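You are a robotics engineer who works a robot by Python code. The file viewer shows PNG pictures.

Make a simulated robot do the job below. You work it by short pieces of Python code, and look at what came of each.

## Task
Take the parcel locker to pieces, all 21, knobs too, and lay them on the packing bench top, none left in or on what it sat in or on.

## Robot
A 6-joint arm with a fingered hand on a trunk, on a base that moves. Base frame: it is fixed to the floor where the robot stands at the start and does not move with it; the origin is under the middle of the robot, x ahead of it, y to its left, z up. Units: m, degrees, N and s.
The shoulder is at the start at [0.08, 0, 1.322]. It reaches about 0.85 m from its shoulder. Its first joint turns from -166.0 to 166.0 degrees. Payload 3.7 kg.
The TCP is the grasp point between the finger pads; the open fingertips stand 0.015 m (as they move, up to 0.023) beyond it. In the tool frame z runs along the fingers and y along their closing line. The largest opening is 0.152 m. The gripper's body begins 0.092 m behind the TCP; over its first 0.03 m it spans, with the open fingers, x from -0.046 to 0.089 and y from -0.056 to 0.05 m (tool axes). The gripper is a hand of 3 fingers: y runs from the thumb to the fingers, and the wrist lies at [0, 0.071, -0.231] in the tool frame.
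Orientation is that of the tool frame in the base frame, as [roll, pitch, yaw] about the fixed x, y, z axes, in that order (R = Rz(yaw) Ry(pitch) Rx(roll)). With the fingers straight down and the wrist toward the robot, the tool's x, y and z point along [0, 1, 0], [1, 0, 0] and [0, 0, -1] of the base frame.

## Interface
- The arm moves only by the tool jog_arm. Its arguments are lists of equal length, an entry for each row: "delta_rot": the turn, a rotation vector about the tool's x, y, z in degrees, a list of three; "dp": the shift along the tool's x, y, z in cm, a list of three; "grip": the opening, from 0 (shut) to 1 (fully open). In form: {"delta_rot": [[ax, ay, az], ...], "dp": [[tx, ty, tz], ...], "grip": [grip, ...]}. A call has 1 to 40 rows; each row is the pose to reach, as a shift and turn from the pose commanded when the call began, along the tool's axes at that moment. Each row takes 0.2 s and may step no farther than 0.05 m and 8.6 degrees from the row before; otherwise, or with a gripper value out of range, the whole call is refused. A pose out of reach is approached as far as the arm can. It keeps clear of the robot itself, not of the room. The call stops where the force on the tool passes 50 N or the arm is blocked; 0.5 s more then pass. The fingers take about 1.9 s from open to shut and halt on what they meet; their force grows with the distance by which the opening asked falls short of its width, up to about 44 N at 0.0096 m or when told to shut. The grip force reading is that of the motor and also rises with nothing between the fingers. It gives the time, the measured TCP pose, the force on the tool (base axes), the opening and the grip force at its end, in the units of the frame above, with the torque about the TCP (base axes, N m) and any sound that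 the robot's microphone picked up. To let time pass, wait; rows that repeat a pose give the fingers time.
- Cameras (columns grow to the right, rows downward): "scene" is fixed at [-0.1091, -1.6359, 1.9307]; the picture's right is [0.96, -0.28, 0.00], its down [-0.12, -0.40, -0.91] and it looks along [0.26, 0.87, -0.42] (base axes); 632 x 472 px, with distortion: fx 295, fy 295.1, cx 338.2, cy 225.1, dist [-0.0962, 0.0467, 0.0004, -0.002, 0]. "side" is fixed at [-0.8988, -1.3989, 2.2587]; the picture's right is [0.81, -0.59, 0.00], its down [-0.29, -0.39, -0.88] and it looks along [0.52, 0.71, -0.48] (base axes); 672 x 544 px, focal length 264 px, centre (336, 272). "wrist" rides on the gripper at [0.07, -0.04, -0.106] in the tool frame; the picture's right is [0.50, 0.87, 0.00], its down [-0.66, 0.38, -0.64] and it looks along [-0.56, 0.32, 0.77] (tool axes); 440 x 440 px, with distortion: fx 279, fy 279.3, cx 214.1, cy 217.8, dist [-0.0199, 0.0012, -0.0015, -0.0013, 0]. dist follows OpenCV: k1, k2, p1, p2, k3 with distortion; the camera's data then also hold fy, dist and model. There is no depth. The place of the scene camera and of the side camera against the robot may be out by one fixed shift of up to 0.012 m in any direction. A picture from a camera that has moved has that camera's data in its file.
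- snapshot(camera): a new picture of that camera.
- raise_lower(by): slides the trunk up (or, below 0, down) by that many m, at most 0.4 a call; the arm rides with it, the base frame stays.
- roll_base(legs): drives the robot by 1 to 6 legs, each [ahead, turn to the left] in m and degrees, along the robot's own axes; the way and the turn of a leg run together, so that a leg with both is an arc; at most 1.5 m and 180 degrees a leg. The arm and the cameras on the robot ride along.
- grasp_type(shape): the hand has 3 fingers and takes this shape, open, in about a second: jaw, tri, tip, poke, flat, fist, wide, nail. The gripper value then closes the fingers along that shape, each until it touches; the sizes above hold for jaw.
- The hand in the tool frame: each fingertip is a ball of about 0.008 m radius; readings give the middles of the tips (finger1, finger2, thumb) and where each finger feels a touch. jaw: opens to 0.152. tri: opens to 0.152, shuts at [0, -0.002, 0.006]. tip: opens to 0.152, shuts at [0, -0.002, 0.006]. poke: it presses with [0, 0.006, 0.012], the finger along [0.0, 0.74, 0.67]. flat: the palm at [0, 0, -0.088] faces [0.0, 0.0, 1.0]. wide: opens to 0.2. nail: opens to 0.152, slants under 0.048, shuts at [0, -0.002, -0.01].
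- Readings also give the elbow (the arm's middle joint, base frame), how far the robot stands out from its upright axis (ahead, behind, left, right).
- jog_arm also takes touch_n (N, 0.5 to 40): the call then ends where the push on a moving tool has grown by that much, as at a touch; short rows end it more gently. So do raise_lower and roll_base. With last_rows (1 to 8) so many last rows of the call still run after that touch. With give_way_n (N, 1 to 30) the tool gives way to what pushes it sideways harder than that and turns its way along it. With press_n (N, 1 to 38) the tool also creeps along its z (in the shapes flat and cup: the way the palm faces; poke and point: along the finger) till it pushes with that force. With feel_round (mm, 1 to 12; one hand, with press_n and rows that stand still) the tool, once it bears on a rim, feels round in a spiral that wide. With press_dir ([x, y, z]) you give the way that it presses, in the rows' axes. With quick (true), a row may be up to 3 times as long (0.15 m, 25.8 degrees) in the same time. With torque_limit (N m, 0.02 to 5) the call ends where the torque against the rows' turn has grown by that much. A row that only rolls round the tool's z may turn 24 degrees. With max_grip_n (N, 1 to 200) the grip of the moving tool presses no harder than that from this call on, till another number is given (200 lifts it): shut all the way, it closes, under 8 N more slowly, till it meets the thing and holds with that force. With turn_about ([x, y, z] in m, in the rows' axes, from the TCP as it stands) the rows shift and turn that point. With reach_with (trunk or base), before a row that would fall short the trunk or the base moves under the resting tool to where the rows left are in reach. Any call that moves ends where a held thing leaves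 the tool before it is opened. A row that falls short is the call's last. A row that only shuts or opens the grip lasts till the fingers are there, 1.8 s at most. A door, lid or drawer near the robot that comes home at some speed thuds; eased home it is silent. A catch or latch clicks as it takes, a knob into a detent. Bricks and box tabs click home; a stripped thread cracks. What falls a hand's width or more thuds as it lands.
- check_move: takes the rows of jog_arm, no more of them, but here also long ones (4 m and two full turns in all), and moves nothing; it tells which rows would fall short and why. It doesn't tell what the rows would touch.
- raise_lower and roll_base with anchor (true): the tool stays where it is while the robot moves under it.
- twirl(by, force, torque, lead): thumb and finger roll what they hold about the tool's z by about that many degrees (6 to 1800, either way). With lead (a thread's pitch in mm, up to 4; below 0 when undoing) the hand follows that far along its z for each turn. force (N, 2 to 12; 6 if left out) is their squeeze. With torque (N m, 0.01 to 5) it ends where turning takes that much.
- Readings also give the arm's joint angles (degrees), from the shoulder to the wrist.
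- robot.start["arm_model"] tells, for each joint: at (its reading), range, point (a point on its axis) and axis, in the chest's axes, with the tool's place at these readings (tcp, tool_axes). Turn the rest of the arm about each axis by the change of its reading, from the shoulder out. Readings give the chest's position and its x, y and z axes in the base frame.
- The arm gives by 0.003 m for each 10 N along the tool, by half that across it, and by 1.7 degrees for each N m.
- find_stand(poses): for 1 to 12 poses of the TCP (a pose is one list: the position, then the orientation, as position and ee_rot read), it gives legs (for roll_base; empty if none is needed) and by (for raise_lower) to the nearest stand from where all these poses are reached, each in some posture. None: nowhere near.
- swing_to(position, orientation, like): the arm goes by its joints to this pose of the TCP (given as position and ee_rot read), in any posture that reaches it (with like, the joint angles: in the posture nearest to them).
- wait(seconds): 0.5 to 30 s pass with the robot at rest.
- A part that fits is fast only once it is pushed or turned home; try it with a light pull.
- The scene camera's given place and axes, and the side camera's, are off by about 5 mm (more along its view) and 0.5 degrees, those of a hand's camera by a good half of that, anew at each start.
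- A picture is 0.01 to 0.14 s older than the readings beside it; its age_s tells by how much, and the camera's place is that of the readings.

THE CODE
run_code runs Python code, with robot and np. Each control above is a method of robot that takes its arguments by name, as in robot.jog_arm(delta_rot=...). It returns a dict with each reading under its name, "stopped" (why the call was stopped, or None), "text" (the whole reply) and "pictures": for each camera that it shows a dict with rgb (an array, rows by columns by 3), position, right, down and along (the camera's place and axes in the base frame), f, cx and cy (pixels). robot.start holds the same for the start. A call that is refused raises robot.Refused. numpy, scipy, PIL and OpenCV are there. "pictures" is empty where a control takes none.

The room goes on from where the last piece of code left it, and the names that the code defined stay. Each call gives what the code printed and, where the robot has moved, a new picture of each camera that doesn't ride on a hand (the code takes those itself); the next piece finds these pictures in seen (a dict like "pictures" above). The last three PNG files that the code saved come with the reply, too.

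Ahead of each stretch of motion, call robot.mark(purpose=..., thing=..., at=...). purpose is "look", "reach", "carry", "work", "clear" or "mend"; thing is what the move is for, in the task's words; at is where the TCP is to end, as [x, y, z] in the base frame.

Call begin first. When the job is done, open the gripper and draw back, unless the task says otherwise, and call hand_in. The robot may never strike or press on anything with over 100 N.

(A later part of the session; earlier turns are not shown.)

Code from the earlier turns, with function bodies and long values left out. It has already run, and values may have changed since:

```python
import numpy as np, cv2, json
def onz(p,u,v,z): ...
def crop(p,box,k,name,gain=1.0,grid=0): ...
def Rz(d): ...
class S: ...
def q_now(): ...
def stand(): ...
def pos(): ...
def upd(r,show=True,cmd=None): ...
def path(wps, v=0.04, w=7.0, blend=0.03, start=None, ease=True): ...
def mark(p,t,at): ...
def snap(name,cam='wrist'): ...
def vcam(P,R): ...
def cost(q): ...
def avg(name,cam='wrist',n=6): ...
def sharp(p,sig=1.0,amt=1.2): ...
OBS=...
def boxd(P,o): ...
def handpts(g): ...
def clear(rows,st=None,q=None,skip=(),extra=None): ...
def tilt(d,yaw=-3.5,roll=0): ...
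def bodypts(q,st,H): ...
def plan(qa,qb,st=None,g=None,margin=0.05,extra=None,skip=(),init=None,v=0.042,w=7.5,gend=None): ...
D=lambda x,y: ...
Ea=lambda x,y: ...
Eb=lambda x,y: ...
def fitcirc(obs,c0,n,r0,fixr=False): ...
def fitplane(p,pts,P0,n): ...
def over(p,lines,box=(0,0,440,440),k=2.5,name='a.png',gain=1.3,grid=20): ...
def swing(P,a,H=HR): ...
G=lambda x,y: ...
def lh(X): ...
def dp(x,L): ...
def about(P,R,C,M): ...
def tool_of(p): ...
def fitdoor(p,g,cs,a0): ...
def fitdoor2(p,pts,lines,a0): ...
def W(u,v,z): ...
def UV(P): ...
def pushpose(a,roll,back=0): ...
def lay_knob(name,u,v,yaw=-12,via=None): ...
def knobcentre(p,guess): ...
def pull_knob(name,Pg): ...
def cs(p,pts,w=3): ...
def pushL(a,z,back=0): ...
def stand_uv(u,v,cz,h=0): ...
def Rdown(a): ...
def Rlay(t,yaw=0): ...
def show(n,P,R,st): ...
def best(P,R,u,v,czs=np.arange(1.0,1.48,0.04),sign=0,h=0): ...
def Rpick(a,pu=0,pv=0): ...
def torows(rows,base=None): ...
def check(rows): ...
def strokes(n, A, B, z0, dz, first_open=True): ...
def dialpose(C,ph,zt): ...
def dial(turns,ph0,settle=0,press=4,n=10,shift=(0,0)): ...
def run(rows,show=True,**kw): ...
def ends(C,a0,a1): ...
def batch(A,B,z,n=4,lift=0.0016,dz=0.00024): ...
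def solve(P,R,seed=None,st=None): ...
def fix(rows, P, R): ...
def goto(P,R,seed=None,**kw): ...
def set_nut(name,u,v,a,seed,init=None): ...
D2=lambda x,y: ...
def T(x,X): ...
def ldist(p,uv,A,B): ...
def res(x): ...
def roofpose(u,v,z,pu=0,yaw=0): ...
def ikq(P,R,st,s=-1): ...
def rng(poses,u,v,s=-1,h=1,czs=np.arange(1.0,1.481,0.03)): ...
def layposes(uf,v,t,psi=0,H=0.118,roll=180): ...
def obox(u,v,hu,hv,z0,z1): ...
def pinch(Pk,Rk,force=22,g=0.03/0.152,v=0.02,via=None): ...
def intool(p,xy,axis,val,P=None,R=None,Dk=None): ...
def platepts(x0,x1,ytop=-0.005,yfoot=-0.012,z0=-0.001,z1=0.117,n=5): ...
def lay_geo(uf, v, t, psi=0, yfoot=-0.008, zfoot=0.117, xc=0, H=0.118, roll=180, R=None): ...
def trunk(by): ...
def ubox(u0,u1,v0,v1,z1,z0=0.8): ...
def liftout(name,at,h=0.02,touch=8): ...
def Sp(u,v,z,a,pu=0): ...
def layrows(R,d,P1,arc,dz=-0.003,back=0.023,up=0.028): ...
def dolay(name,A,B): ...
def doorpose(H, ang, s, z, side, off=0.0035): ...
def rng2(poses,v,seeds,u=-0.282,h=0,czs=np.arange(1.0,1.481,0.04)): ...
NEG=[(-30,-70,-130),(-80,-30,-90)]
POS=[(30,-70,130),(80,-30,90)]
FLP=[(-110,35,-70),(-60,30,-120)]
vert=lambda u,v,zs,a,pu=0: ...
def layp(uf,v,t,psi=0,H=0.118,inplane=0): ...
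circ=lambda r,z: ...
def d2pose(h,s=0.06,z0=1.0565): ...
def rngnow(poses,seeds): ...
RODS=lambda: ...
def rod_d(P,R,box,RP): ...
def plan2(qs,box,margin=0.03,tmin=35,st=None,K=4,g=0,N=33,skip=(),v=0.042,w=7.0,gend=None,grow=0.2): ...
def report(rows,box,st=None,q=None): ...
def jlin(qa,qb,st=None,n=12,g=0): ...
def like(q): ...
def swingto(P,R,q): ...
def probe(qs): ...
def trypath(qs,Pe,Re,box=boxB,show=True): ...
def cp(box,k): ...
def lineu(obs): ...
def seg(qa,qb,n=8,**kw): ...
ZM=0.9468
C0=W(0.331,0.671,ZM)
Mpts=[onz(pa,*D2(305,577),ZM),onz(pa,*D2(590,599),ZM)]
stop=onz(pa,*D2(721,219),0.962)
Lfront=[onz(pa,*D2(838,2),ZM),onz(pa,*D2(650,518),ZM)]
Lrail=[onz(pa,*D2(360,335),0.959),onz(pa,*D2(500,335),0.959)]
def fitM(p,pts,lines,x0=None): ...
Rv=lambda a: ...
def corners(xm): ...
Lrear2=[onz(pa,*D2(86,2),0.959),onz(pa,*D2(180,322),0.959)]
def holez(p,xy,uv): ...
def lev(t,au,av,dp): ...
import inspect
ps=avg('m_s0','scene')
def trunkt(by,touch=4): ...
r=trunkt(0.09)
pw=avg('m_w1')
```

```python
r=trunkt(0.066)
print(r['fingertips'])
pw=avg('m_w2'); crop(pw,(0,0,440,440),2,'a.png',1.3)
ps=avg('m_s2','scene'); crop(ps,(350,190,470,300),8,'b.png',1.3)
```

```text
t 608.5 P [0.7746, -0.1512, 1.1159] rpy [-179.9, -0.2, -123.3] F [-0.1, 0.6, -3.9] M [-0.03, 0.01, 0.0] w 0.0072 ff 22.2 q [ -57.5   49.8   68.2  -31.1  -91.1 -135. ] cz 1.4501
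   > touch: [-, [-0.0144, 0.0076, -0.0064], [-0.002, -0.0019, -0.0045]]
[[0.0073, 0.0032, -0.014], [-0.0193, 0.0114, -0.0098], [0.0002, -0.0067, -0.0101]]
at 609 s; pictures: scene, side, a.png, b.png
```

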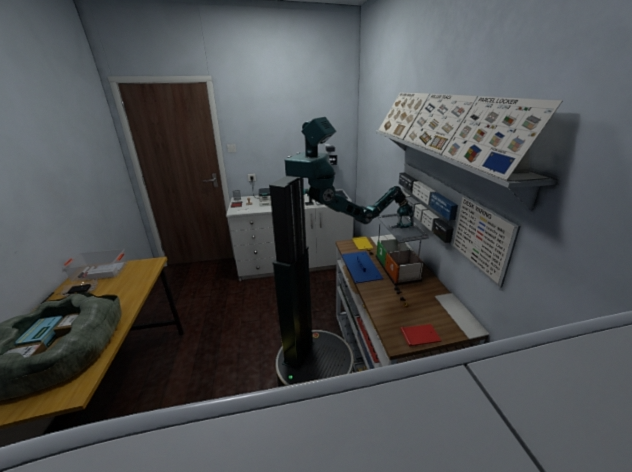

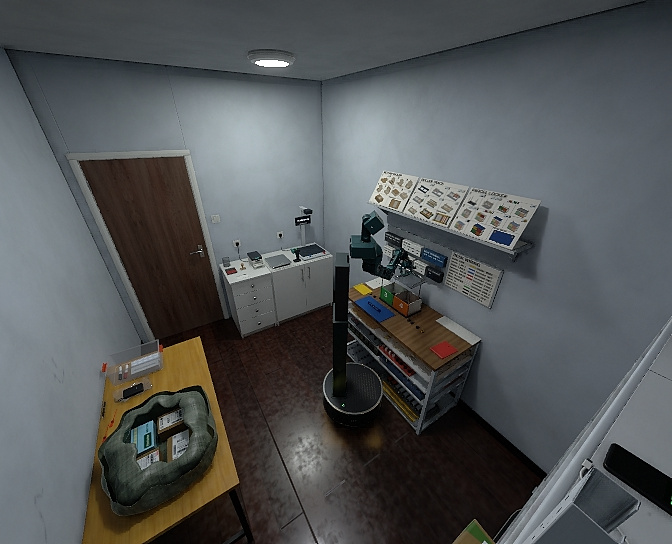

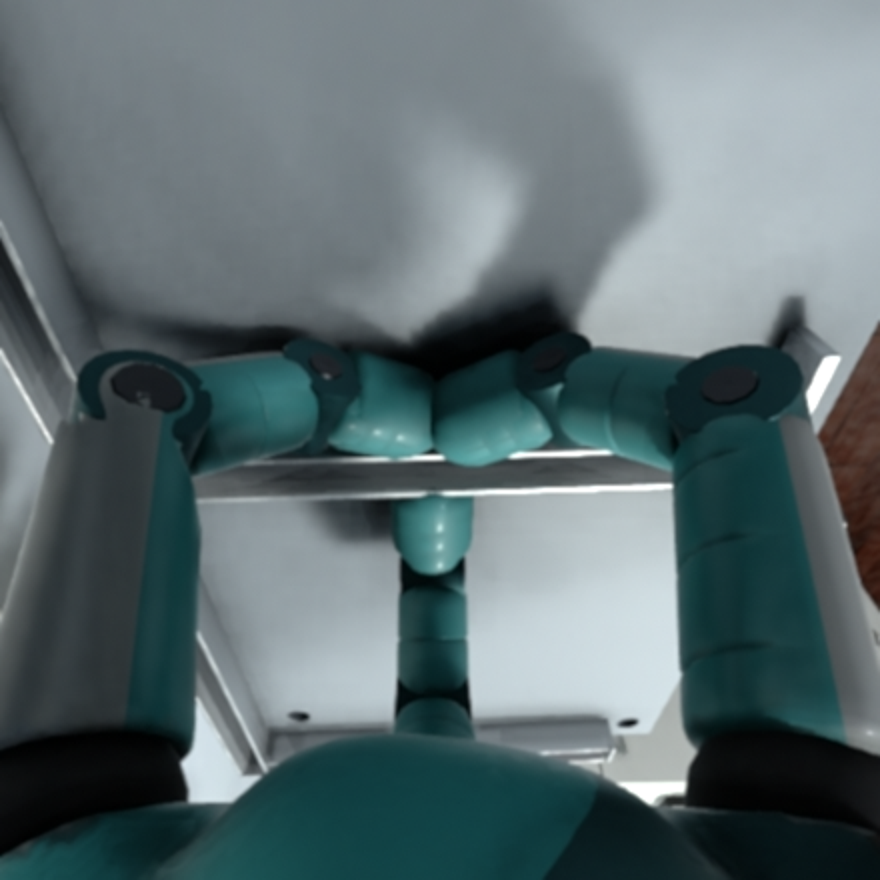

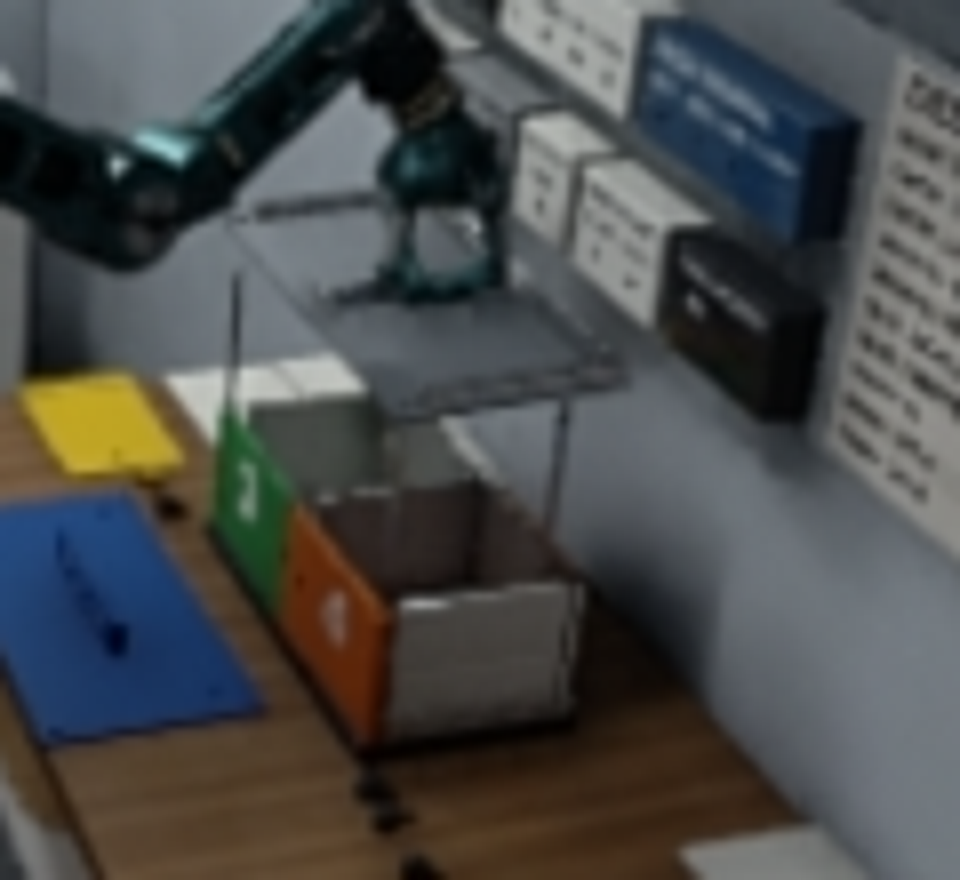

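```python
print(Mpts,stop,Lrear2,Lfront,Lrail,C0,ZM,sep='\n')
print([UV(x) for x in np.atleast_2d(C0)])
crop(pw,(100,320,340,410),4.5,'a.png',1.2,grid=10)
```

```text
[array([0.8401, 0.0014, 0.9468]), array([0.6997, 0.0283, 0.9468])]
[ 0.694  -0.1665  0.962 ]
[array([ 0.8404, -0.2197,  0.959 ]), array([ 0.8463, -0.1435,  0.959 ])]
[array([ 0.6725, -0.2101,  0.9468]), array([ 0.6816, -0.0322,  0.9468])]
[array([ 0.793, -0.136,  0.959]), array([ 0.7505, -0.1336,  0.959 ])]
[ 0.7751 -0.1412  0.9468]
0.9468
[array([0.331 , 0.671 , 0.9468])]
at 609 s; pictures: a.png
```

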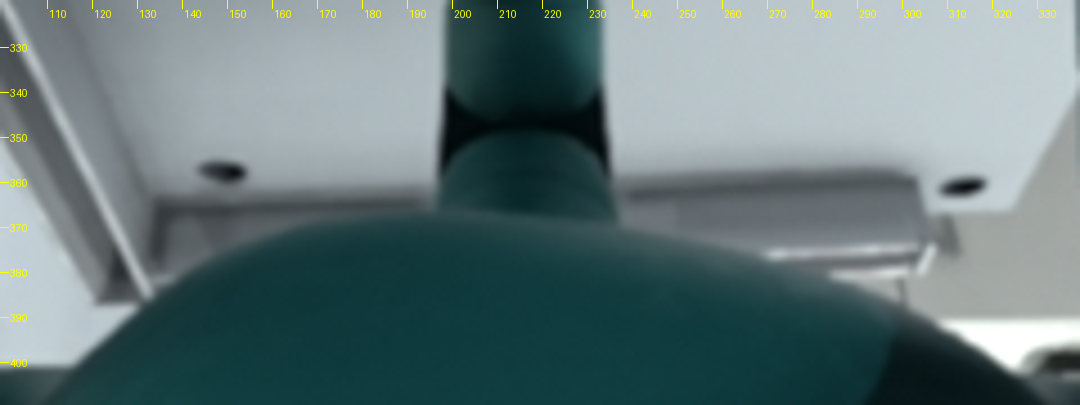

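```python
print(UV(pos()),UV(S.cmd[0]))
for poses in [vert(0.096,0.372,[0.802],150),vert(0.096,0.372,[0.85],150),vert(0.096,0.372,[0.95],150),vert(0.096,0.372,[1.05],150),vert(0.13,0.40,[1.116],150),vert(0.2,0.45,[1.116],150),vert(0.25,0.55,[1.116],150)]:
    print(np.round(UV(poses[0][0]),3),rngnow(poses,NEG))
crop(ps,(370,255,440,325),12,'b.png',1.5,grid=10)
```

```text
[0.3311 0.661  1.1159] [0.3306 0.6608 1.1154]
[0.096 0.372 0.802] 1.24-1.48 m12 top q[-16, -1, 75, -13, -35, -160]
[0.096 0.372 0.85 ] 1.30-1.48 m9 top q[-16, -4, 89, -11, -46, -163]
[0.096 0.372 0.95 ] 1.40-1.48 m5 top q[-16, -4, 112, -8, -68, -167]
[0.096 0.372 1.05 ] -
[0.13  0.4   1.116] 1.46-1.48 m4 top q[-23, 13, 131, -13, -105, -168]
[0.2   0.45  1.116] 1.42-1.48 m12 top q[-33, 22, 116, -19, -101, -160]
[0.25  0.55  1.116] 1.38-1.48 m16 top q[-47, 30, 101, -26, -99, -149]
at 609 s; pictures: b.png
```

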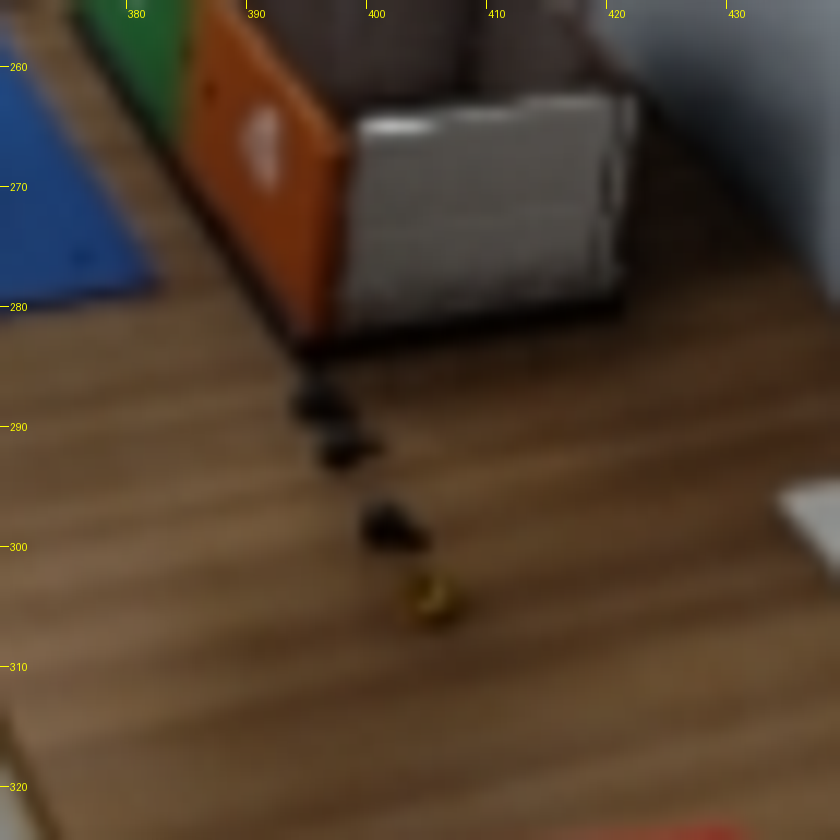

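```python
rect=lambda u0,u1,v0,v1,z=0.803:[W(u0,v0,z),W(u1,v0,z),W(u1,v1,z),W(u0,v1,z),W(u0,v0,z)]
over(ps,[rect(0.0,0.186,0.202,0.559),rect(0.001,0.189,0.577,0.935),rect(.233,.422,.492,.849,0.80),rect(.11,.281,.012,.14)],box=(335,240,455,360),k=8,name='b.png',gain=1.5,grid=10)
Rm=S.cmd[1]
zt=S.cmd[0][2]
wps=[(W(0.23,0.52,zt),Rm),(W(0.125,0.40,zt-0.012),Rm),(W(0.096,0.372,1.0),Rm),(W(0.096,0.372,0.84),Rm)]
rows=path(wps,v=0.03,blend=0.05)
Mloc=np.array([Rm.T@(W(u,v,zt+dz)-W(.3314,.6617,zt)) for u in np.linspace(.235,.421,8) for v in np.linspace(.492,.849,14) for dz in(-0.003,)])
Q=clear(rows,extra=Mloc)
for (P,R,g),q in zip(rows,Q[1:]):print(np.round(UV(P),3),q.round())
print(robot.check_move(**torows(rows))['text'])
```

```text
rows 21 maxerr 0.0000 maxstep [4. 4. 9. 3. 7. 4.] margin [108.  61.  15. 133.   6.   3.] end [ -16.   -5.   94.  -10.  -51. -164.]
  clearance {'bench': (0.025, 3), 'boxes': (0.073, 111), 'roof': (0.032, 40), 'rsign': (0.116, 68), 'rodRL': (0.024, 124), 'rodRR': (0.024, 99), 'rodFL': (0.039, 40), 'rodFR': (0.027, 120), 'lower': (0.047, 123), 'door2': (0.075, 111)}
[0.32  0.646 1.115] [ -56.   47.   73.  -31.  -93. -137.]
[0.303 0.622 1.115] [ -54.   43.   82.  -30.  -96. -141.]
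[0.286 0.598 1.115] [ -52.   39.   90.  -29.  -99. -144.]
[0.269 0.574 1.115] [ -50.   36.   97.  -28. -101. -148.]
[0.251 0.55  1.115] [ -47.   33.  103.  -27. -103. -151.]
[0.233 0.526 1.115] [ -44.   30.  109.  -26. -105. -154.]
[0.215 0.503 1.113] [ -42.   27.  114.  -24. -106. -157.]
[0.196 0.481 1.111] [ -38.   24.  119.  -22. -107. -159.]
[0.176 0.458 1.109] [ -35.   21.  124.  -20. -108. -162.]
[0.157 0.436 1.107] [ -31.   19.  128.  -18. -109. -165.]
[0.138 0.415 1.1  ] [ -27.   16.  131.  -15. -108. -167.]
[0.122 0.397 1.082] [ -23.   12.  132.  -12. -105. -169.]
[0.112 0.387 1.056] [ -20.    7.  131.  -11.  -99. -169.]
[0.104 0.38  1.029] [ -18.    3.  128.   -9.  -92. -169.]
[0.099 0.375 1.   ] [ -17.    0.  125.   -9.  -86. -169.]
[0.097 0.373 0.97 ] [ -16.   -2.  121.   -8.  -79. -169.]
[0.096 0.372 0.941] [ -16.   -4.  115.   -8.  -72. -168.]
[0.096 0.372 0.911] [ -16.   -5.  110.   -9.  -66. -167.]
[0.096 0.372 0.882] [ -16.   -5.  104.   -9.  -60. -166.]
[0.096 0.372 0.852] [ -16.   -5.   97.  -10.  -53. -165.]
[0.096 0.372 0.84 ] [ -16.   -5.   94.  -10.  -51. -164.]
every row is in reach
fingertips at the last pose, as now bent (base frame): [[0.517, -0.429, 0.855], [0.525, -0.403, 0.852], [0.53, -0.429, 0.852]]
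at 609 s; pictures: scene, side, b.png
```

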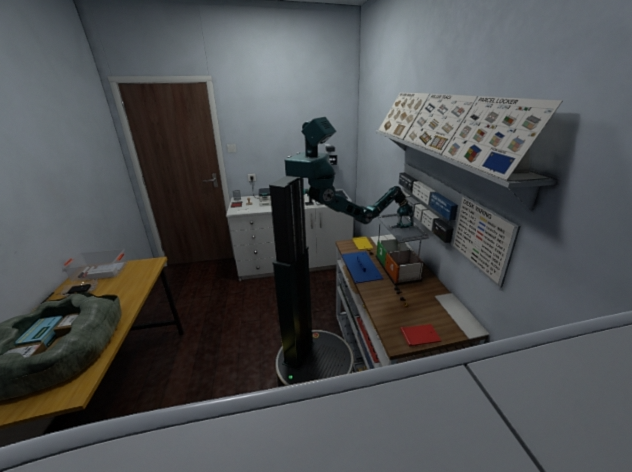

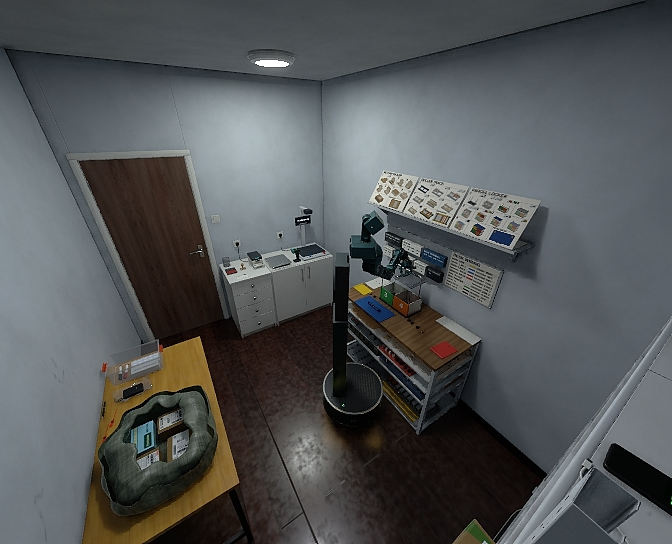

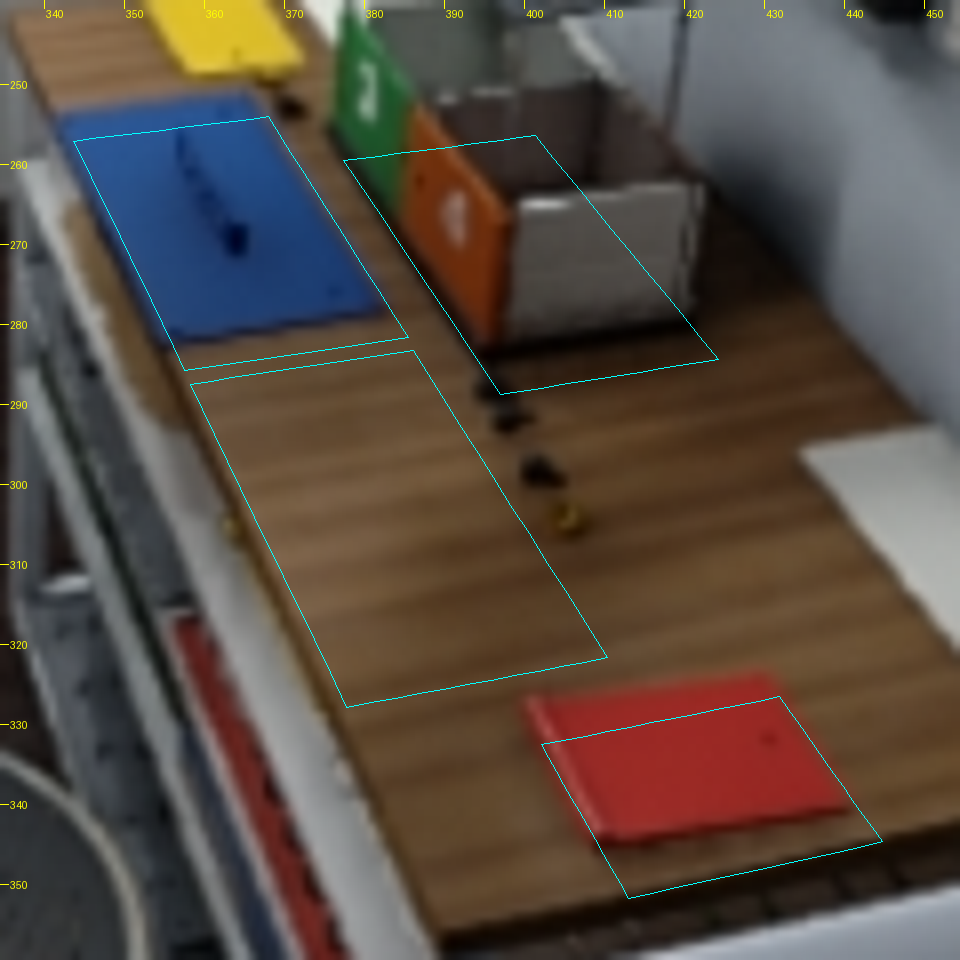

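```python
Rm2=Rz(-3)@Rm
wps=[(W(0.23,0.52,zt),Rm),(W(0.128,0.40,zt-0.012),Rm2),(W(0.098,0.372,1.0),Rm2),(W(0.097,0.372,0.90),Rm),(W(0.097,0.372,0.825),Rm)]
rows=path(wps,v=0.028,blend=0.05)
Q=clear(rows,extra=Mloc)
mark('carry','middle floor',W(0.097,0.372,0.8025))
if check(rows):
    r=run(rows);print(r['fingertips'])
pw=avg('m_w3'); crop(pw,(0,0,440,440),2,'a.png',1.3)
ps=avg('m_s3','scene'); crop(ps,(335,240,455,360),8,'b.png',1.5)
```

```text
rows 23 maxerr 0.0000 maxstep [4. 4. 8. 2. 6. 3.] margin [108.  61.  16. 133.   6.   6.] end [ -16.   -4.   90.  -11.  -47. -163.]
  clearance {'bench': (0.01, 3), 'boxes': (0.072, 111), 'roof': (0.021, 40), 'rsign': (0.116, 68), 'rodRL': (0.024, 124), 'rodRR': (0.024, 99), 'rodFL': (0.039, 40), 'rodFR': (0.022, 121), 'lower': (0.04, 124), 'door2': (0.073, 111)}
t 613.6 P [0.526, -0.4256, 0.8251] rpy [180.0, -0.2, -123.4] F [-0.8, -0.4, -4.2] M [-0.07, 0.01, 0.02] w 0.0071 ff 21.9 q [ -17.2   -4.5   91.2  -11.5  -48.1 -162.3] cz 1.4485
   > touch: [-, [-0.0145, 0.0074, -0.0064], [-0.0016, -0.0014, -0.0056]]
   > joints allow a turn about the tool's z of: [140.0, 0.0]
[[0.0073, 0.0032, -0.014], [-0.0193, 0.0114, -0.0098], [0.0002, -0.0067, -0.0101]]
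at 614 s; pictures: scene, side, a.png, b.png
```

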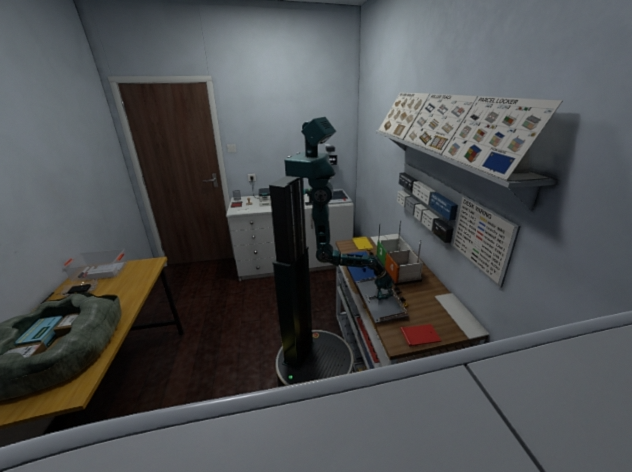

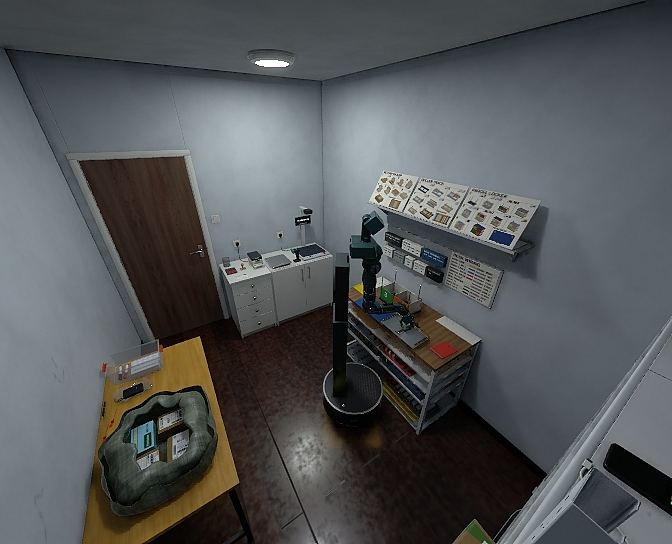

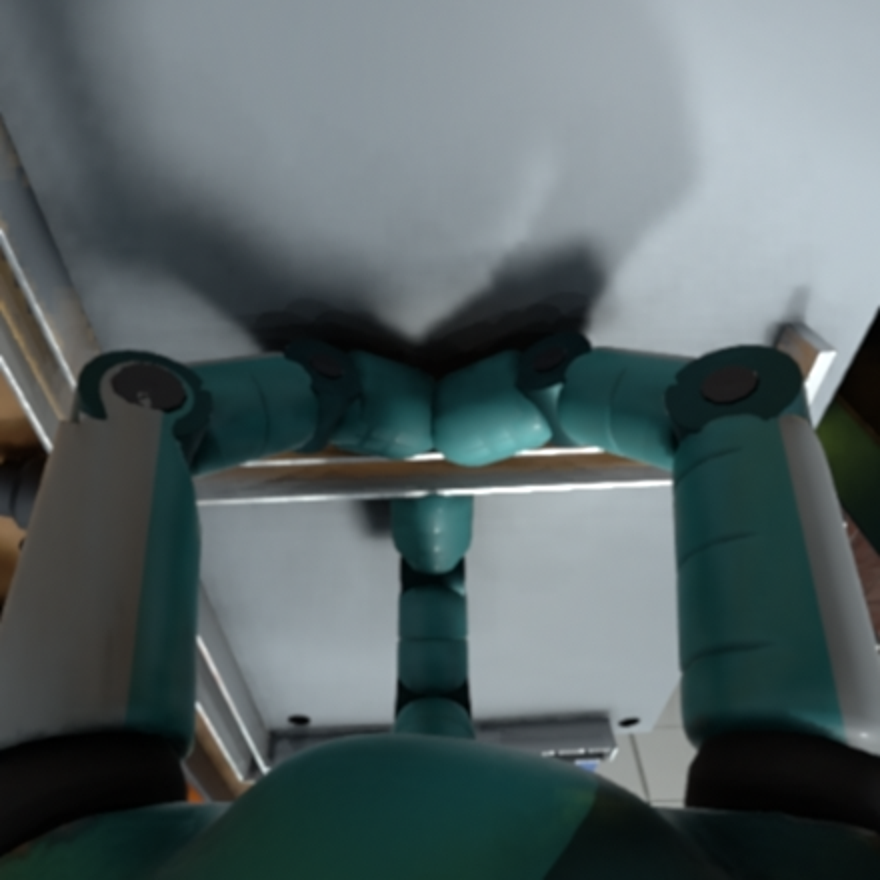

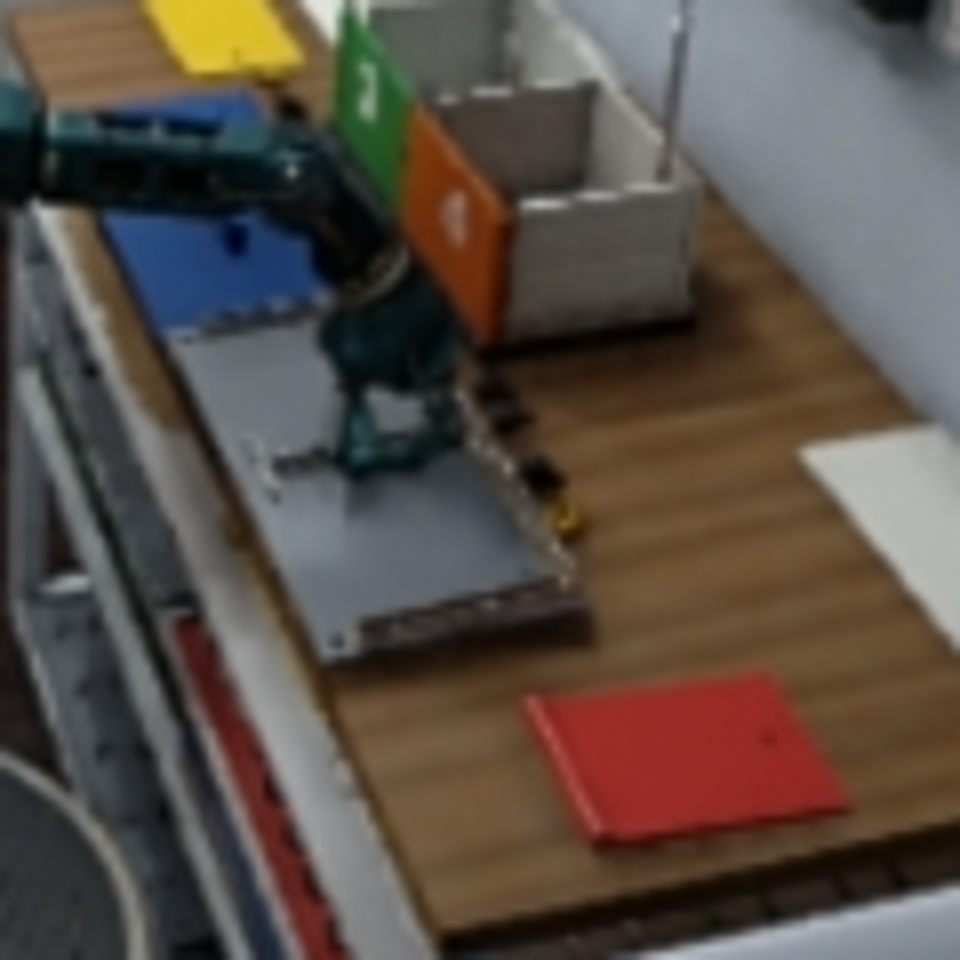

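```python
crop(pw,(0,100,130,420),3,'a.png',1.8,grid=10)
zt_=pos()[2]+0.0035
print('rear rail outer top',[np.round(UV(onz(pw,*D2(*xy),zt_+0.012)),3) for xy in [(0,345),(48,440),(245,778)]])
print('front edge',[np.round(UV(onz(pw,*D2(*xy),zt_)),3) for xy in [(878,308),(825,420),(650,733)]])
print('knob',[np.round(UV(onz(pw,*D2(*xy),z)),3) for xy,z in [((10,490),0.82),((38,490),0.81),((20,545),0.805)]])
print('holes',[np.round(UV(onz(pw,*D2(*xy),zt_)),3) for xy in [(298,720),(628,722)]])
```

```text
rear rail outer top [array([0.181, 0.347, 0.841]), array([0.182, 0.37 , 0.841]), array([0.182, 0.57 , 0.841])]
front edge [array([0.005, 0.345, 0.829]), array([0.003, 0.375, 0.829]), array([0.   , 0.553, 0.829])]
knob [array([0.22 , 0.407, 0.82 ]), array([0.222, 0.417, 0.81 ]), array([0.247, 0.45 , 0.805])]
holes [array([0.155, 0.538, 0.829]), array([0.013, 0.541, 0.829])]
at 614 s; pictures: a.png
```

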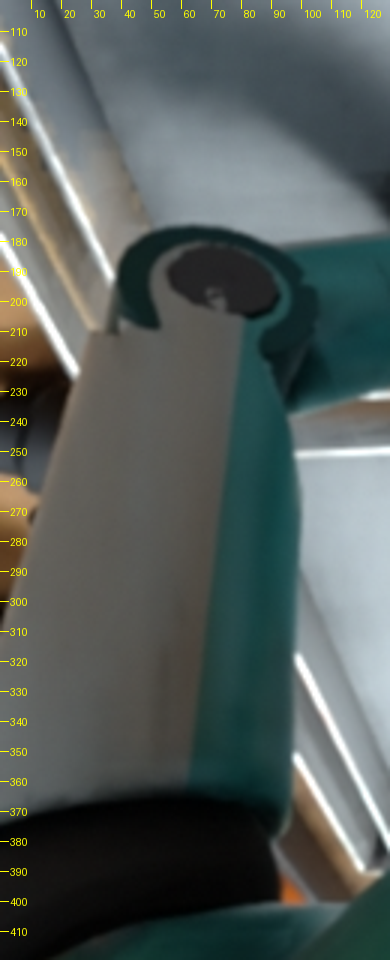

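```python
P0,R0=S.cmd
rows=[(P0+[0,0,-dz],R0,0) for dz in (0.005,0.010,0.014,0.017,0.0195,0.0215,0.023,0.0245,0.026)]
r=run(rows,touch_n=3.5);print(r['stopped'],r['fingertips'],UV(pos()))
```

```text
t 615.8 P [0.5253, -0.4255, 0.8047] rpy [180.0, -0.3, -123.4] F [0.1, 0.6, -2.9] M [-0.03, 0.0, 0.03] w 0.0072 ff 22.3 q [ -17.2   -3.6   85.7  -12.5  -43.5 -160.9] cz 1.4485
   > touch: [-, [-0.0146, 0.0071, -0.0067], [-0.0011, -0.002, -0.0047]]
   > joints allow a turn about the tool's z of: [340.0, 0.0]
   > stopped in row 9: the force on the tool changed by as much as was asked; the commanded pose now lies on the row's line, as far along as the tool got
   STOPPED stopped in row 9: the force on the tool changed by as much as was asked; the commanded pose now lies on the row's line, as far along as the tool got
stopped in row 9: the force on the tool changed by as much as was asked; the commanded pose now lies on the row's line, as far along as the tool got [[0.0073, 0.0032, -0.014], [-0.0193, 0.0114, -0.0098], [0.0002, -0.0067, -0.0101]] [0.098  0.3728 0.8047]
at 616 s; pictures: scene, side
```

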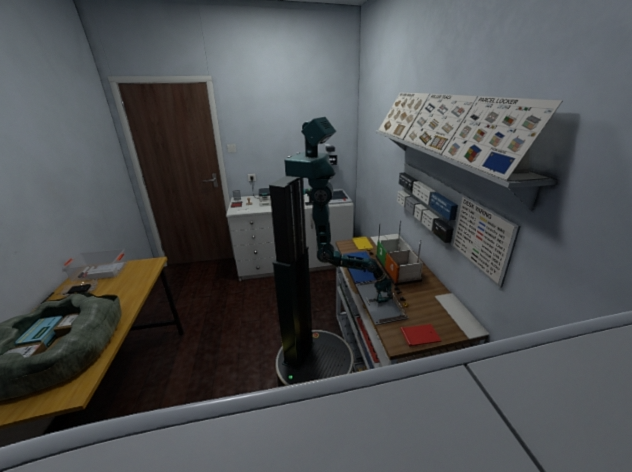

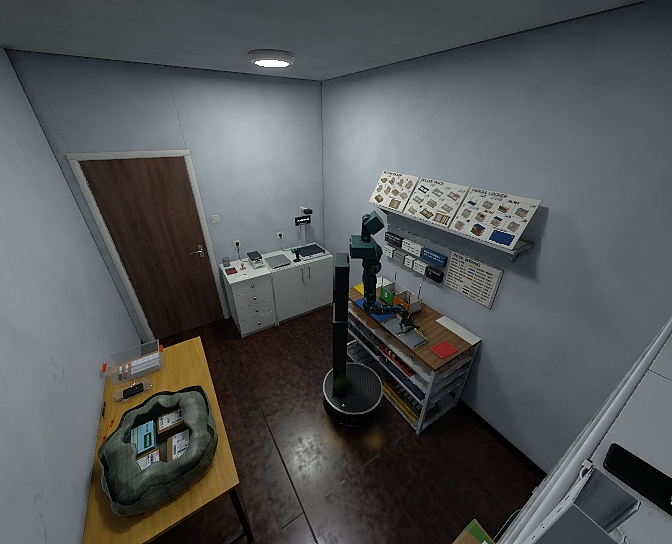

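```python
b=UV(np.r_[stand()[:2],0]);print(b)
def scan(name,poses,seedsets,hs=(-34,-15,0,15,35)):
    print(name)
    for h in hs:
        print('   h',h,[rng2(poses,b[1],s,u=b[0],h=h,czs=np.arange(1.0,1.481,0.04)) for s in seedsets])
def layx(uf,v,t,xc=0,psi=0):
    R,d,P1,arc=lay_geo(uf,v,t,psi,0,0.114,xc,0.118);return [(P1,R),(arc(1),R)]
scan('pick mid S',vert(0.345,0.671,[0.937,1.0],90),[NEG])
scan('lay left r2in',layx(0.405,0.934,55,0.014),[NEG,FLP])
scan('pick B',vert(0.4055,0.6715,[0.937,0.96],180),[NEG])
scan('lay B',layx(0.408,0.165,49),[NEG,FLP])
scan('pick S right',vert(0.31,0.503,[0.937,0.96],90),[NEG])
scan('lay r1in right',layx(0.532,0.412,50,-0.02),[NEG,FLP])
scan('pick S left',vert(0.30,0.838,[0.937,0.96],90,15),[NEG])
scan('lay r2in right',layx(0.408,0.415,57,-0.03),[NEG,FLP])
```

```text
[-0.2875  0.5344  0.    ]
pick mid S
   h -34 ['-']
   h -15 ['-']
   h 0 ['-']
   h 15 ['-']
   h 35 ['-']
lay left r2in
   h -34 ['1.00-1.16 m11 top q[-88, 55, 38, -70, -57, -104]', '-']
   h -15 ['1.00-1.24 m19 top q[-69, 50, 31, -78, -53, -90]', '-']
   h 0 ['1.00-1.28 m23 top q[-53, 48, 26, -84, -51, -81]', '-']
   h 15 ['1.00-1.28 m26 top q[-36, 41, 40, -78, -50, -91]', '-']
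   h 35 ['1.00-1.32 m27 top q[-13, 43, 26, -89, -46, -76]', '-']
pick B
   h -34 ['1.04-1.32 m10 top q[-52, 63, 33, -14, -58, -159]']
   h -15 ['1.00-1.36 m9 top q[-31, 56, 39, -12, -57, -161]']
   h 0 ['1.00-1.36 m8 top q[-14, 54, 45, -10, -60, -164]']
   h 15 ['1.16-1.40 m6 top q[3, 54, 37, -10, -51, -164]']
   h 35 ['1.32-1.36 m3 top q[26, 55, 42, -7, -57, -169]']
lay B
   h -34 ['-', '1.20-1.32 m10 top q[12, 31, 45, -89, 45, -100]']
   h -15 ['-', '1.24-1.32 m7 top q[34, 35, 39, -87, 48, -104]']
   h 0 ['-', '1.24-1.32 m5 top q[51, 41, 26, -82, 50, -112]']
   h 15 ['-', '1.24-1.28 m4 top q[67, 40, 37, -91, 51, -99]']
   h 35 ['-', '1.24-1.24 m3 top q[88, 46, 34, -94, 52, -95]']
pick S right
   h -34 ['1.32-1.44 m12 top q[-43, 48, 39, -39, -94, -81]']
   h -15 ['1.32-1.44 m13 top q[-22, 44, 48, -40, -96, -86]']
   h 0 ['1.32-1.44 m13 top q[-4, 42, 51, -40, -95, -89]']
   h 15 ['1.32-1.44 m15 top q[13, 43, 50, -40, -93, -90]']
   h 35 ['1.28-1.44 m14 top q[36, 46, 43, -40, -89, -90]']
lay r1in right
   h -34 ['-', '1.20-1.32 m18 top q[-22, 31, 47, -81, 12, -102]']
   h -15 ['-', '1.12-1.36 m21 top q[1, 37, 24, -42, 24, -143]']
   h 0 ['-', '1.12-1.32 m20 top q[18, 31, 47, -85, 18, -98]']
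   h 15 ['-', '1.12-1.32 m23 top q[36, 33, 42, -80, 21, -105]']
   h 35 ['-', '1.08-1.32 m20 top q[58, 42, 24, -62, 26, -125]']
pick S left
   h -34 ['-']
   h -15 ['-']
   h 0 ['1.32-1.32 m2 top q[-40, 63, 32, -41, -109, -53]']
   h 15 ['1.32-1.32 m3 top q[-23, 58, 42, -43, -112, -59]']
   h 35 ['1.32-1.36 m5 top q[0, 56, 38, -41, -105, -56]']
lay r2in right
   h -34 ['-', '1.24-1.44 m22 top q[-17, 17, 48, -65, 18, -121]']
   h -15 ['-', '1.28-1.44 m23 top q[7, 16, 49, -72, 22, -116]']
   h 0 ['-', '1.28-1.44 m22 top q[25, 17, 47, -74, 25, -116]']
   h 15 ['-', '1.28-1.44 m20 top q[43, 21, 41, -72, 28, -119]']
   h 35 ['-', '1.28-1.44 m20 top q[65, 29, 25, -63, 33, -131]']
at 616 s; pictures: none, as the robot has not moved
```

```python
for h in(-34,0,35):
  for u in (0.331,0.345,0.36):
    for pu in (0,5,10,15,20):
        print(h,u,pu,rng2(vert(u,0.671,[0.937,0.96],90,pu),b[1],NEG,u=b[0],h=h,czs=np.arange(1.1,1.481,0.02)))
```

```text
-34 0.331 0 -
-34 0.331 5 1.28-1.30 m4 top q[-59, 65, 33, -40, -109, -72]
-34 0.331 10 1.28-1.36 m7 top q[-60, 58, 36, -41, -102, -66]
-34 0.331 15 1.30-1.40 m11 top q[-61, 52, 38, -42, -97, -60]
-34 0.331 20 1.28-1.42 m14 top q[-62, 47, 42, -44, -94, -56]
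-34 0.345 0 -
-34 0.345 5 1.22-1.22 m3 top q[-59, 75, 29, -41, -112, -77]
-34 0.345 10 1.26-1.32 m6 top q[-60, 63, 34, -41, -104, -68]
-34 0.345 15 1.26-1.36 m9 top q[-60, 56, 39, -42, -100, -64]
-34 0.345 20 1.26-1.40 m12 top q[-61, 51, 39, -44, -94, -57]
-34 0.36 0 -
-34 0.36 5 -
-34 0.36 10 1.20-1.26 m5 top q[-59, 70, 30, -42, -106, -71]
-34 0.36 15 1.22-1.32 m8 top q[-60, 61, 37, -43, -101, -66]
-34 0.36 20 1.22-1.36 m12 top q[-61, 54, 40, -44, -97, -61]
0 0.331 0 1.32-1.34 m4 top q[-21, 60, 36, -39, -108, -77]
0 0.331 5 1.32-1.40 m8 top q[-22, 54, 35, -39, -100, -70]
0 0.331 10 1.32-1.42 m11 top q[-23, 48, 43, -41, -98, -67]
0 0.331 15 1.32-1.46 m14 top q[-23, 44, 40, -42, -90, -59]
0 0.331 20 1.30-1.48 m17 top q[-24, 41, 42, -44, -86, -54]
0 0.345 0 1.28-1.30 m3 top q[-21, 66, 31, -39, -109, -79]
0 0.345 5 1.30-1.36 m7 top q[-21, 58, 36, -40, -103, -73]
0 0.345 10 1.30-1.40 m11 top q[-22, 52, 39, -41, -98, -68]
0 0.345 15 1.30-1.44 m13 top q[-23, 48, 38, -42, -91, -60]
0 0.345 20 1.28-1.46 m16 top q[-24, 43, 41, -44, -87, -56]
0 0.36 0 1.20-1.20 m2 top q[-20, 78, 25, -41, -113, -83]
0 0.36 5 1.26-1.32 m6 top q[-21, 64, 32, -40, -104, -74]
0 0.36 10 1.26-1.36 m9 top q[-21, 56, 39, -41, -100, -71]
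0 0.36 15 1.26-1.40 m13 top q[-22, 51, 41, -42, -95, -65]
0 0.36 20 1.26-1.44 m15 top q[-23, 47, 39, -44, -87, -57]
35 0.331 0 1.30-1.34 m7 top q[19, 60, 37, -40, -105, -81]
35 0.331 5 1.30-1.40 m11 top q[18, 53, 37, -40, -97, -74]
35 0.331 10 1.30-1.44 m13 top q[18, 49, 37, -41, -91, -68]
35 0.331 15 1.28-1.46 m16 top q[17, 44, 42, -42, -88, -64]
35 0.331 20 1.26-1.48 m18 top q[16, 39, 44, -44, -83, -59]
35 0.345 0 1.26-1.30 m6 top q[19, 66, 32, -40, -106, -83]
35 0.345 5 1.26-1.36 m9 top q[19, 57, 37, -40, -100, -77]
35 0.345 10 1.28-1.40 m12 top q[18, 51, 40, -41, -95, -72]
35 0.345 15 1.26-1.44 m15 top q[17, 47, 40, -42, -88, -65]
35 0.345 20 1.24-1.46 m18 top q[17, 42, 43, -44, -84, -60]
35 0.36 0 1.16-1.20 m3 top q[20, 78, 25, -41, -110, -87]
35 0.36 5 1.22-1.32 m8 top q[19, 63, 32, -40, -101, -78]
35 0.36 10 1.24-1.36 m12 top q[18, 56, 40, -41, -97, -75]
35 0.36 15 1.24-1.40 m14 top q[18, 50, 42, -42, -92, -69]
35 0.36 20 1.22-1.44 m17 top q[17, 46, 41, -44, -84, -61]
at 616 s; pictures: none, as the robot has not moved
```

```python
RODL=[(0.388,0.82,1.089),(0.388,0.523,1.089),(0.2445,0.838,1.074),(0.244,0.503,1.074)]
def hand_rod(P,R,g=0.2):
    H=handpts(g);X=P+H[:,:3]@R.T;out=[]
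    for u,v,zt in RODL:
        c=W(u,v,0);d=np.hypot(np.hypot(X[:,0]-c[0],X[:,1]-c[1]),np.maximum(X[:,2]-zt,0))-H[:,3]-0.003
        out.append((round(d.min(),3),int(d.argmin())))
    return out
cz=np.arange(1.0,1.481,0.02)
for a,seeds in((90,NEG),(270,POS)):
  for u,pu in((0.315,0),(0.325,5),(0.335,10),(0.345,15),(0.355,20),(0.365,25)):
    hr=hand_rod(W(u,0.838,0.937),Rpick(a,pu))
    print(a,u,pu,hr[0],hr[2],[rng2(vert(u,0.838,[0.937,0.96],a,pu),b[1],seeds,u=b[0],h=h,czs=cz) for h in(15,35)])
for u,pu in((0.31,0),(0.315,0),(0.32,0),(0.325,5)):
    hr=hand_rod(W(u,0.503,0.937),Rpick(90,pu));print('right',u,pu,hr[1],hr[3])
print('lay r2in POS',[rng2(layx(0.408,0.415,57,0),b[1],POS,u=b[0],h=h,czs=cz) for h in(15,35)])
for t in(49,53,57):
    print('lay B',t,[rng2(layx(0.408,0.165,t),b[1],s,u=b[0],h=h,czs=cz) for h in(15,35) for s in (FLP,POS)])
```

```text
90 0.315 0 (np.float64(0.022), 9) (np.float64(0.018), 9) ['-', '-']
90 0.325 5 (np.float64(0.022), 9) (np.float64(0.017), 9) ['-', '-']
90 0.335 10 (np.float64(0.022), 9) (np.float64(0.018), 9) ['-', '-']
90 0.345 15 (np.float64(0.022), 9) (np.float64(0.018), 9) ['-', '1.16-1.18 m2 top q[2, 79, 25, -44, -111, -66]']
90 0.355 20 (np.float64(0.019), 6) (np.float64(0.018), 9) ['1.14-1.22 m4 top q[-21, 74, 27, -45, -108, -59]', '1.16-1.24 m6 top q[2, 70, 31, -45, -106, -61]']
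90 0.365 25 (np.float64(0.009), 6) (np.float64(0.017), 11) ['1.14-1.26 m6 top q[-21, 68, 30, -47, -103, -53]', '1.12-1.28 m8 top q[1, 66, 32, -46, -100, -54]']
270 0.315 0 (np.float64(0.022), 9) (np.float64(0.018), 9) ['1.00-1.38 m17 top q[-7, 56, 35, 38, -77, 108]', '1.00-1.36 m16 top q[16, 57, 38, 38, -82, 108]']
270 0.325 5 (np.float64(0.018), 1) (np.float64(0.017), 9) ['1.00-1.40 m19 top q[-7, 53, 36, 37, -72, 105]', '1.00-1.38 m18 top q[15, 54, 41, 37, -77, 105]']
270 0.335 10 (np.float64(0.011), 1) (np.float64(0.018), 9) ['1.00-1.42 m21 top q[-8, 51, 36, 36, -66, 100]', '1.00-1.40 m20 top q[15, 51, 41, 36, -72, 101]']
270 0.345 15 (np.float64(0.005), 1) (np.float64(0.018), 9) ['1.00-1.42 m23 top q[-8, 48, 42, 35, -64, 99]', '1.00-1.42 m22 top q[15, 49, 41, 36, -65, 96]']
270 0.355 20 (np.float64(-0.002), 1) (np.float64(0.018), 9) ['1.00-1.44 m25 top q[-9, 47, 39, 35, -57, 94]', '1.00-1.44 m24 top q[14, 47, 38, 37, -58, 91]']
270 0.365 25 (np.float64(-0.008), 1) (np.float64(0.017), 11) ['1.00-1.44 m27 top q[-9, 44, 42, 35, -53, 92]', '1.00-1.44 m26 top q[14, 45, 41, 37, -55, 88]']
right 0.31 0 (np.float64(0.028), 9) (np.float64(0.013), 9)
right 0.315 0 (np.float64(0.023), 9) (np.float64(0.018), 9)
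right 0.32 0 (np.float64(0.018), 5) (np.float64(0.019), 10)
right 0.325 5 (np.float64(0.018), 4) (np.float64(0.018), 9)
lay r2in POS ['1.08-1.46 m28 top q[38, 22, 34, 124, -27, 45]', '1.04-1.44 m28 top q[61, 23, 37, 113, -27, 56]']
lay B 49 ['1.22-1.28 m4 top q[67, 40, 37, -91, 51, -99]', '1.00-1.28 m29 top q[67, 40, 37, 89, -51, 81]', '1.22-1.24 m3 top q[88, 46, 34, -94, 52, -95]', '1.00-1.24 m23 top q[88, 46, 34, 86, -52, 85]']
lay B 53 ['1.24-1.30 m5 top q[66, 45, 27, -91, 49, -103]', '1.00-1.30 m27 top q[66, 45, 27, 89, -49, 77]', '1.22-1.24 m4 top q[87, 47, 36, -101, 51, -89]', '1.00-1.24 m21 top q[87, 47, 36, 79, -51, 91]']
lay B 57 ['1.26-1.30 m5 top q[65, 45, 30, -99, 48, -96]', '1.00-1.30 m24 top q[65, 45, 30, 81, -48, 84]', '1.22-1.26 m4 top q[86, 52, 24, -100, 49, -94]', '1.00-1.26 m18 top q[86, 52, 24, 80, -49, 86]']
at 616 s; pictures: none, as the robot has not moved
```

```python
P0,R0=S.cmd;print(UV(P0))
G=lambda w:w/0.152
rows=[(P0+[0,0,-0.001],R0,G(0.010)),(P0+[0,0,0.0],R0,G(0.016)),(P0+[0,0,0.004],R0,G(0.022)),(P0+[0,0,0.014],R0,G(0.028)),(P0+[0,0,0.035],R0,G(0.036)),(P0+[0,0,0.06],R0,G(0.045)),(P0+[0,0,0.075],R0,G(0.05))]
mark('clear','middle floor',rows[-1][0])
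if check(rows):
    r=run(rows)
    pw=avg('m_w4'); crop(pw,(0,0,440,440),2,'a.png',1.3)
    if not r['stopped']:
        c=S.cmd; upd(robot.grasp_type(shape='tip'),cmd=c); S.grip=1
ps=avg('m_s4','scene'); crop(ps,(335,240,455,360),8,'b.png',1.5)
```

```text
[0.0963 0.3721 0.8046]
t 617.7 P [0.5249, -0.4262, 0.8809] rpy [180.0, -0.1, -123.4] F [-0.6, 0.5, -0.1] M [-0.02, -0.01, -0.01] w 0.0533 ff 0.2 q [ -17.    -5.3  104.    -9.7  -59.7 -165.1] cz 1.4485
   > joints allow a turn about the tool's z of: [100.0, 0.0]
t 618.6 P [0.5251, -0.4263, 0.8806] rpy [180.0, -0.2, -123.4] F [-0.7, -0.3, 0.0] M [0.0, 0.0, 0.02] w 0.1431 ff 0.0 q [ -17.    -5.3  103.9   -9.7  -59.7 -165.2] cz 1.4485
at 619 s; pictures: scene, side, a.png, b.png
```

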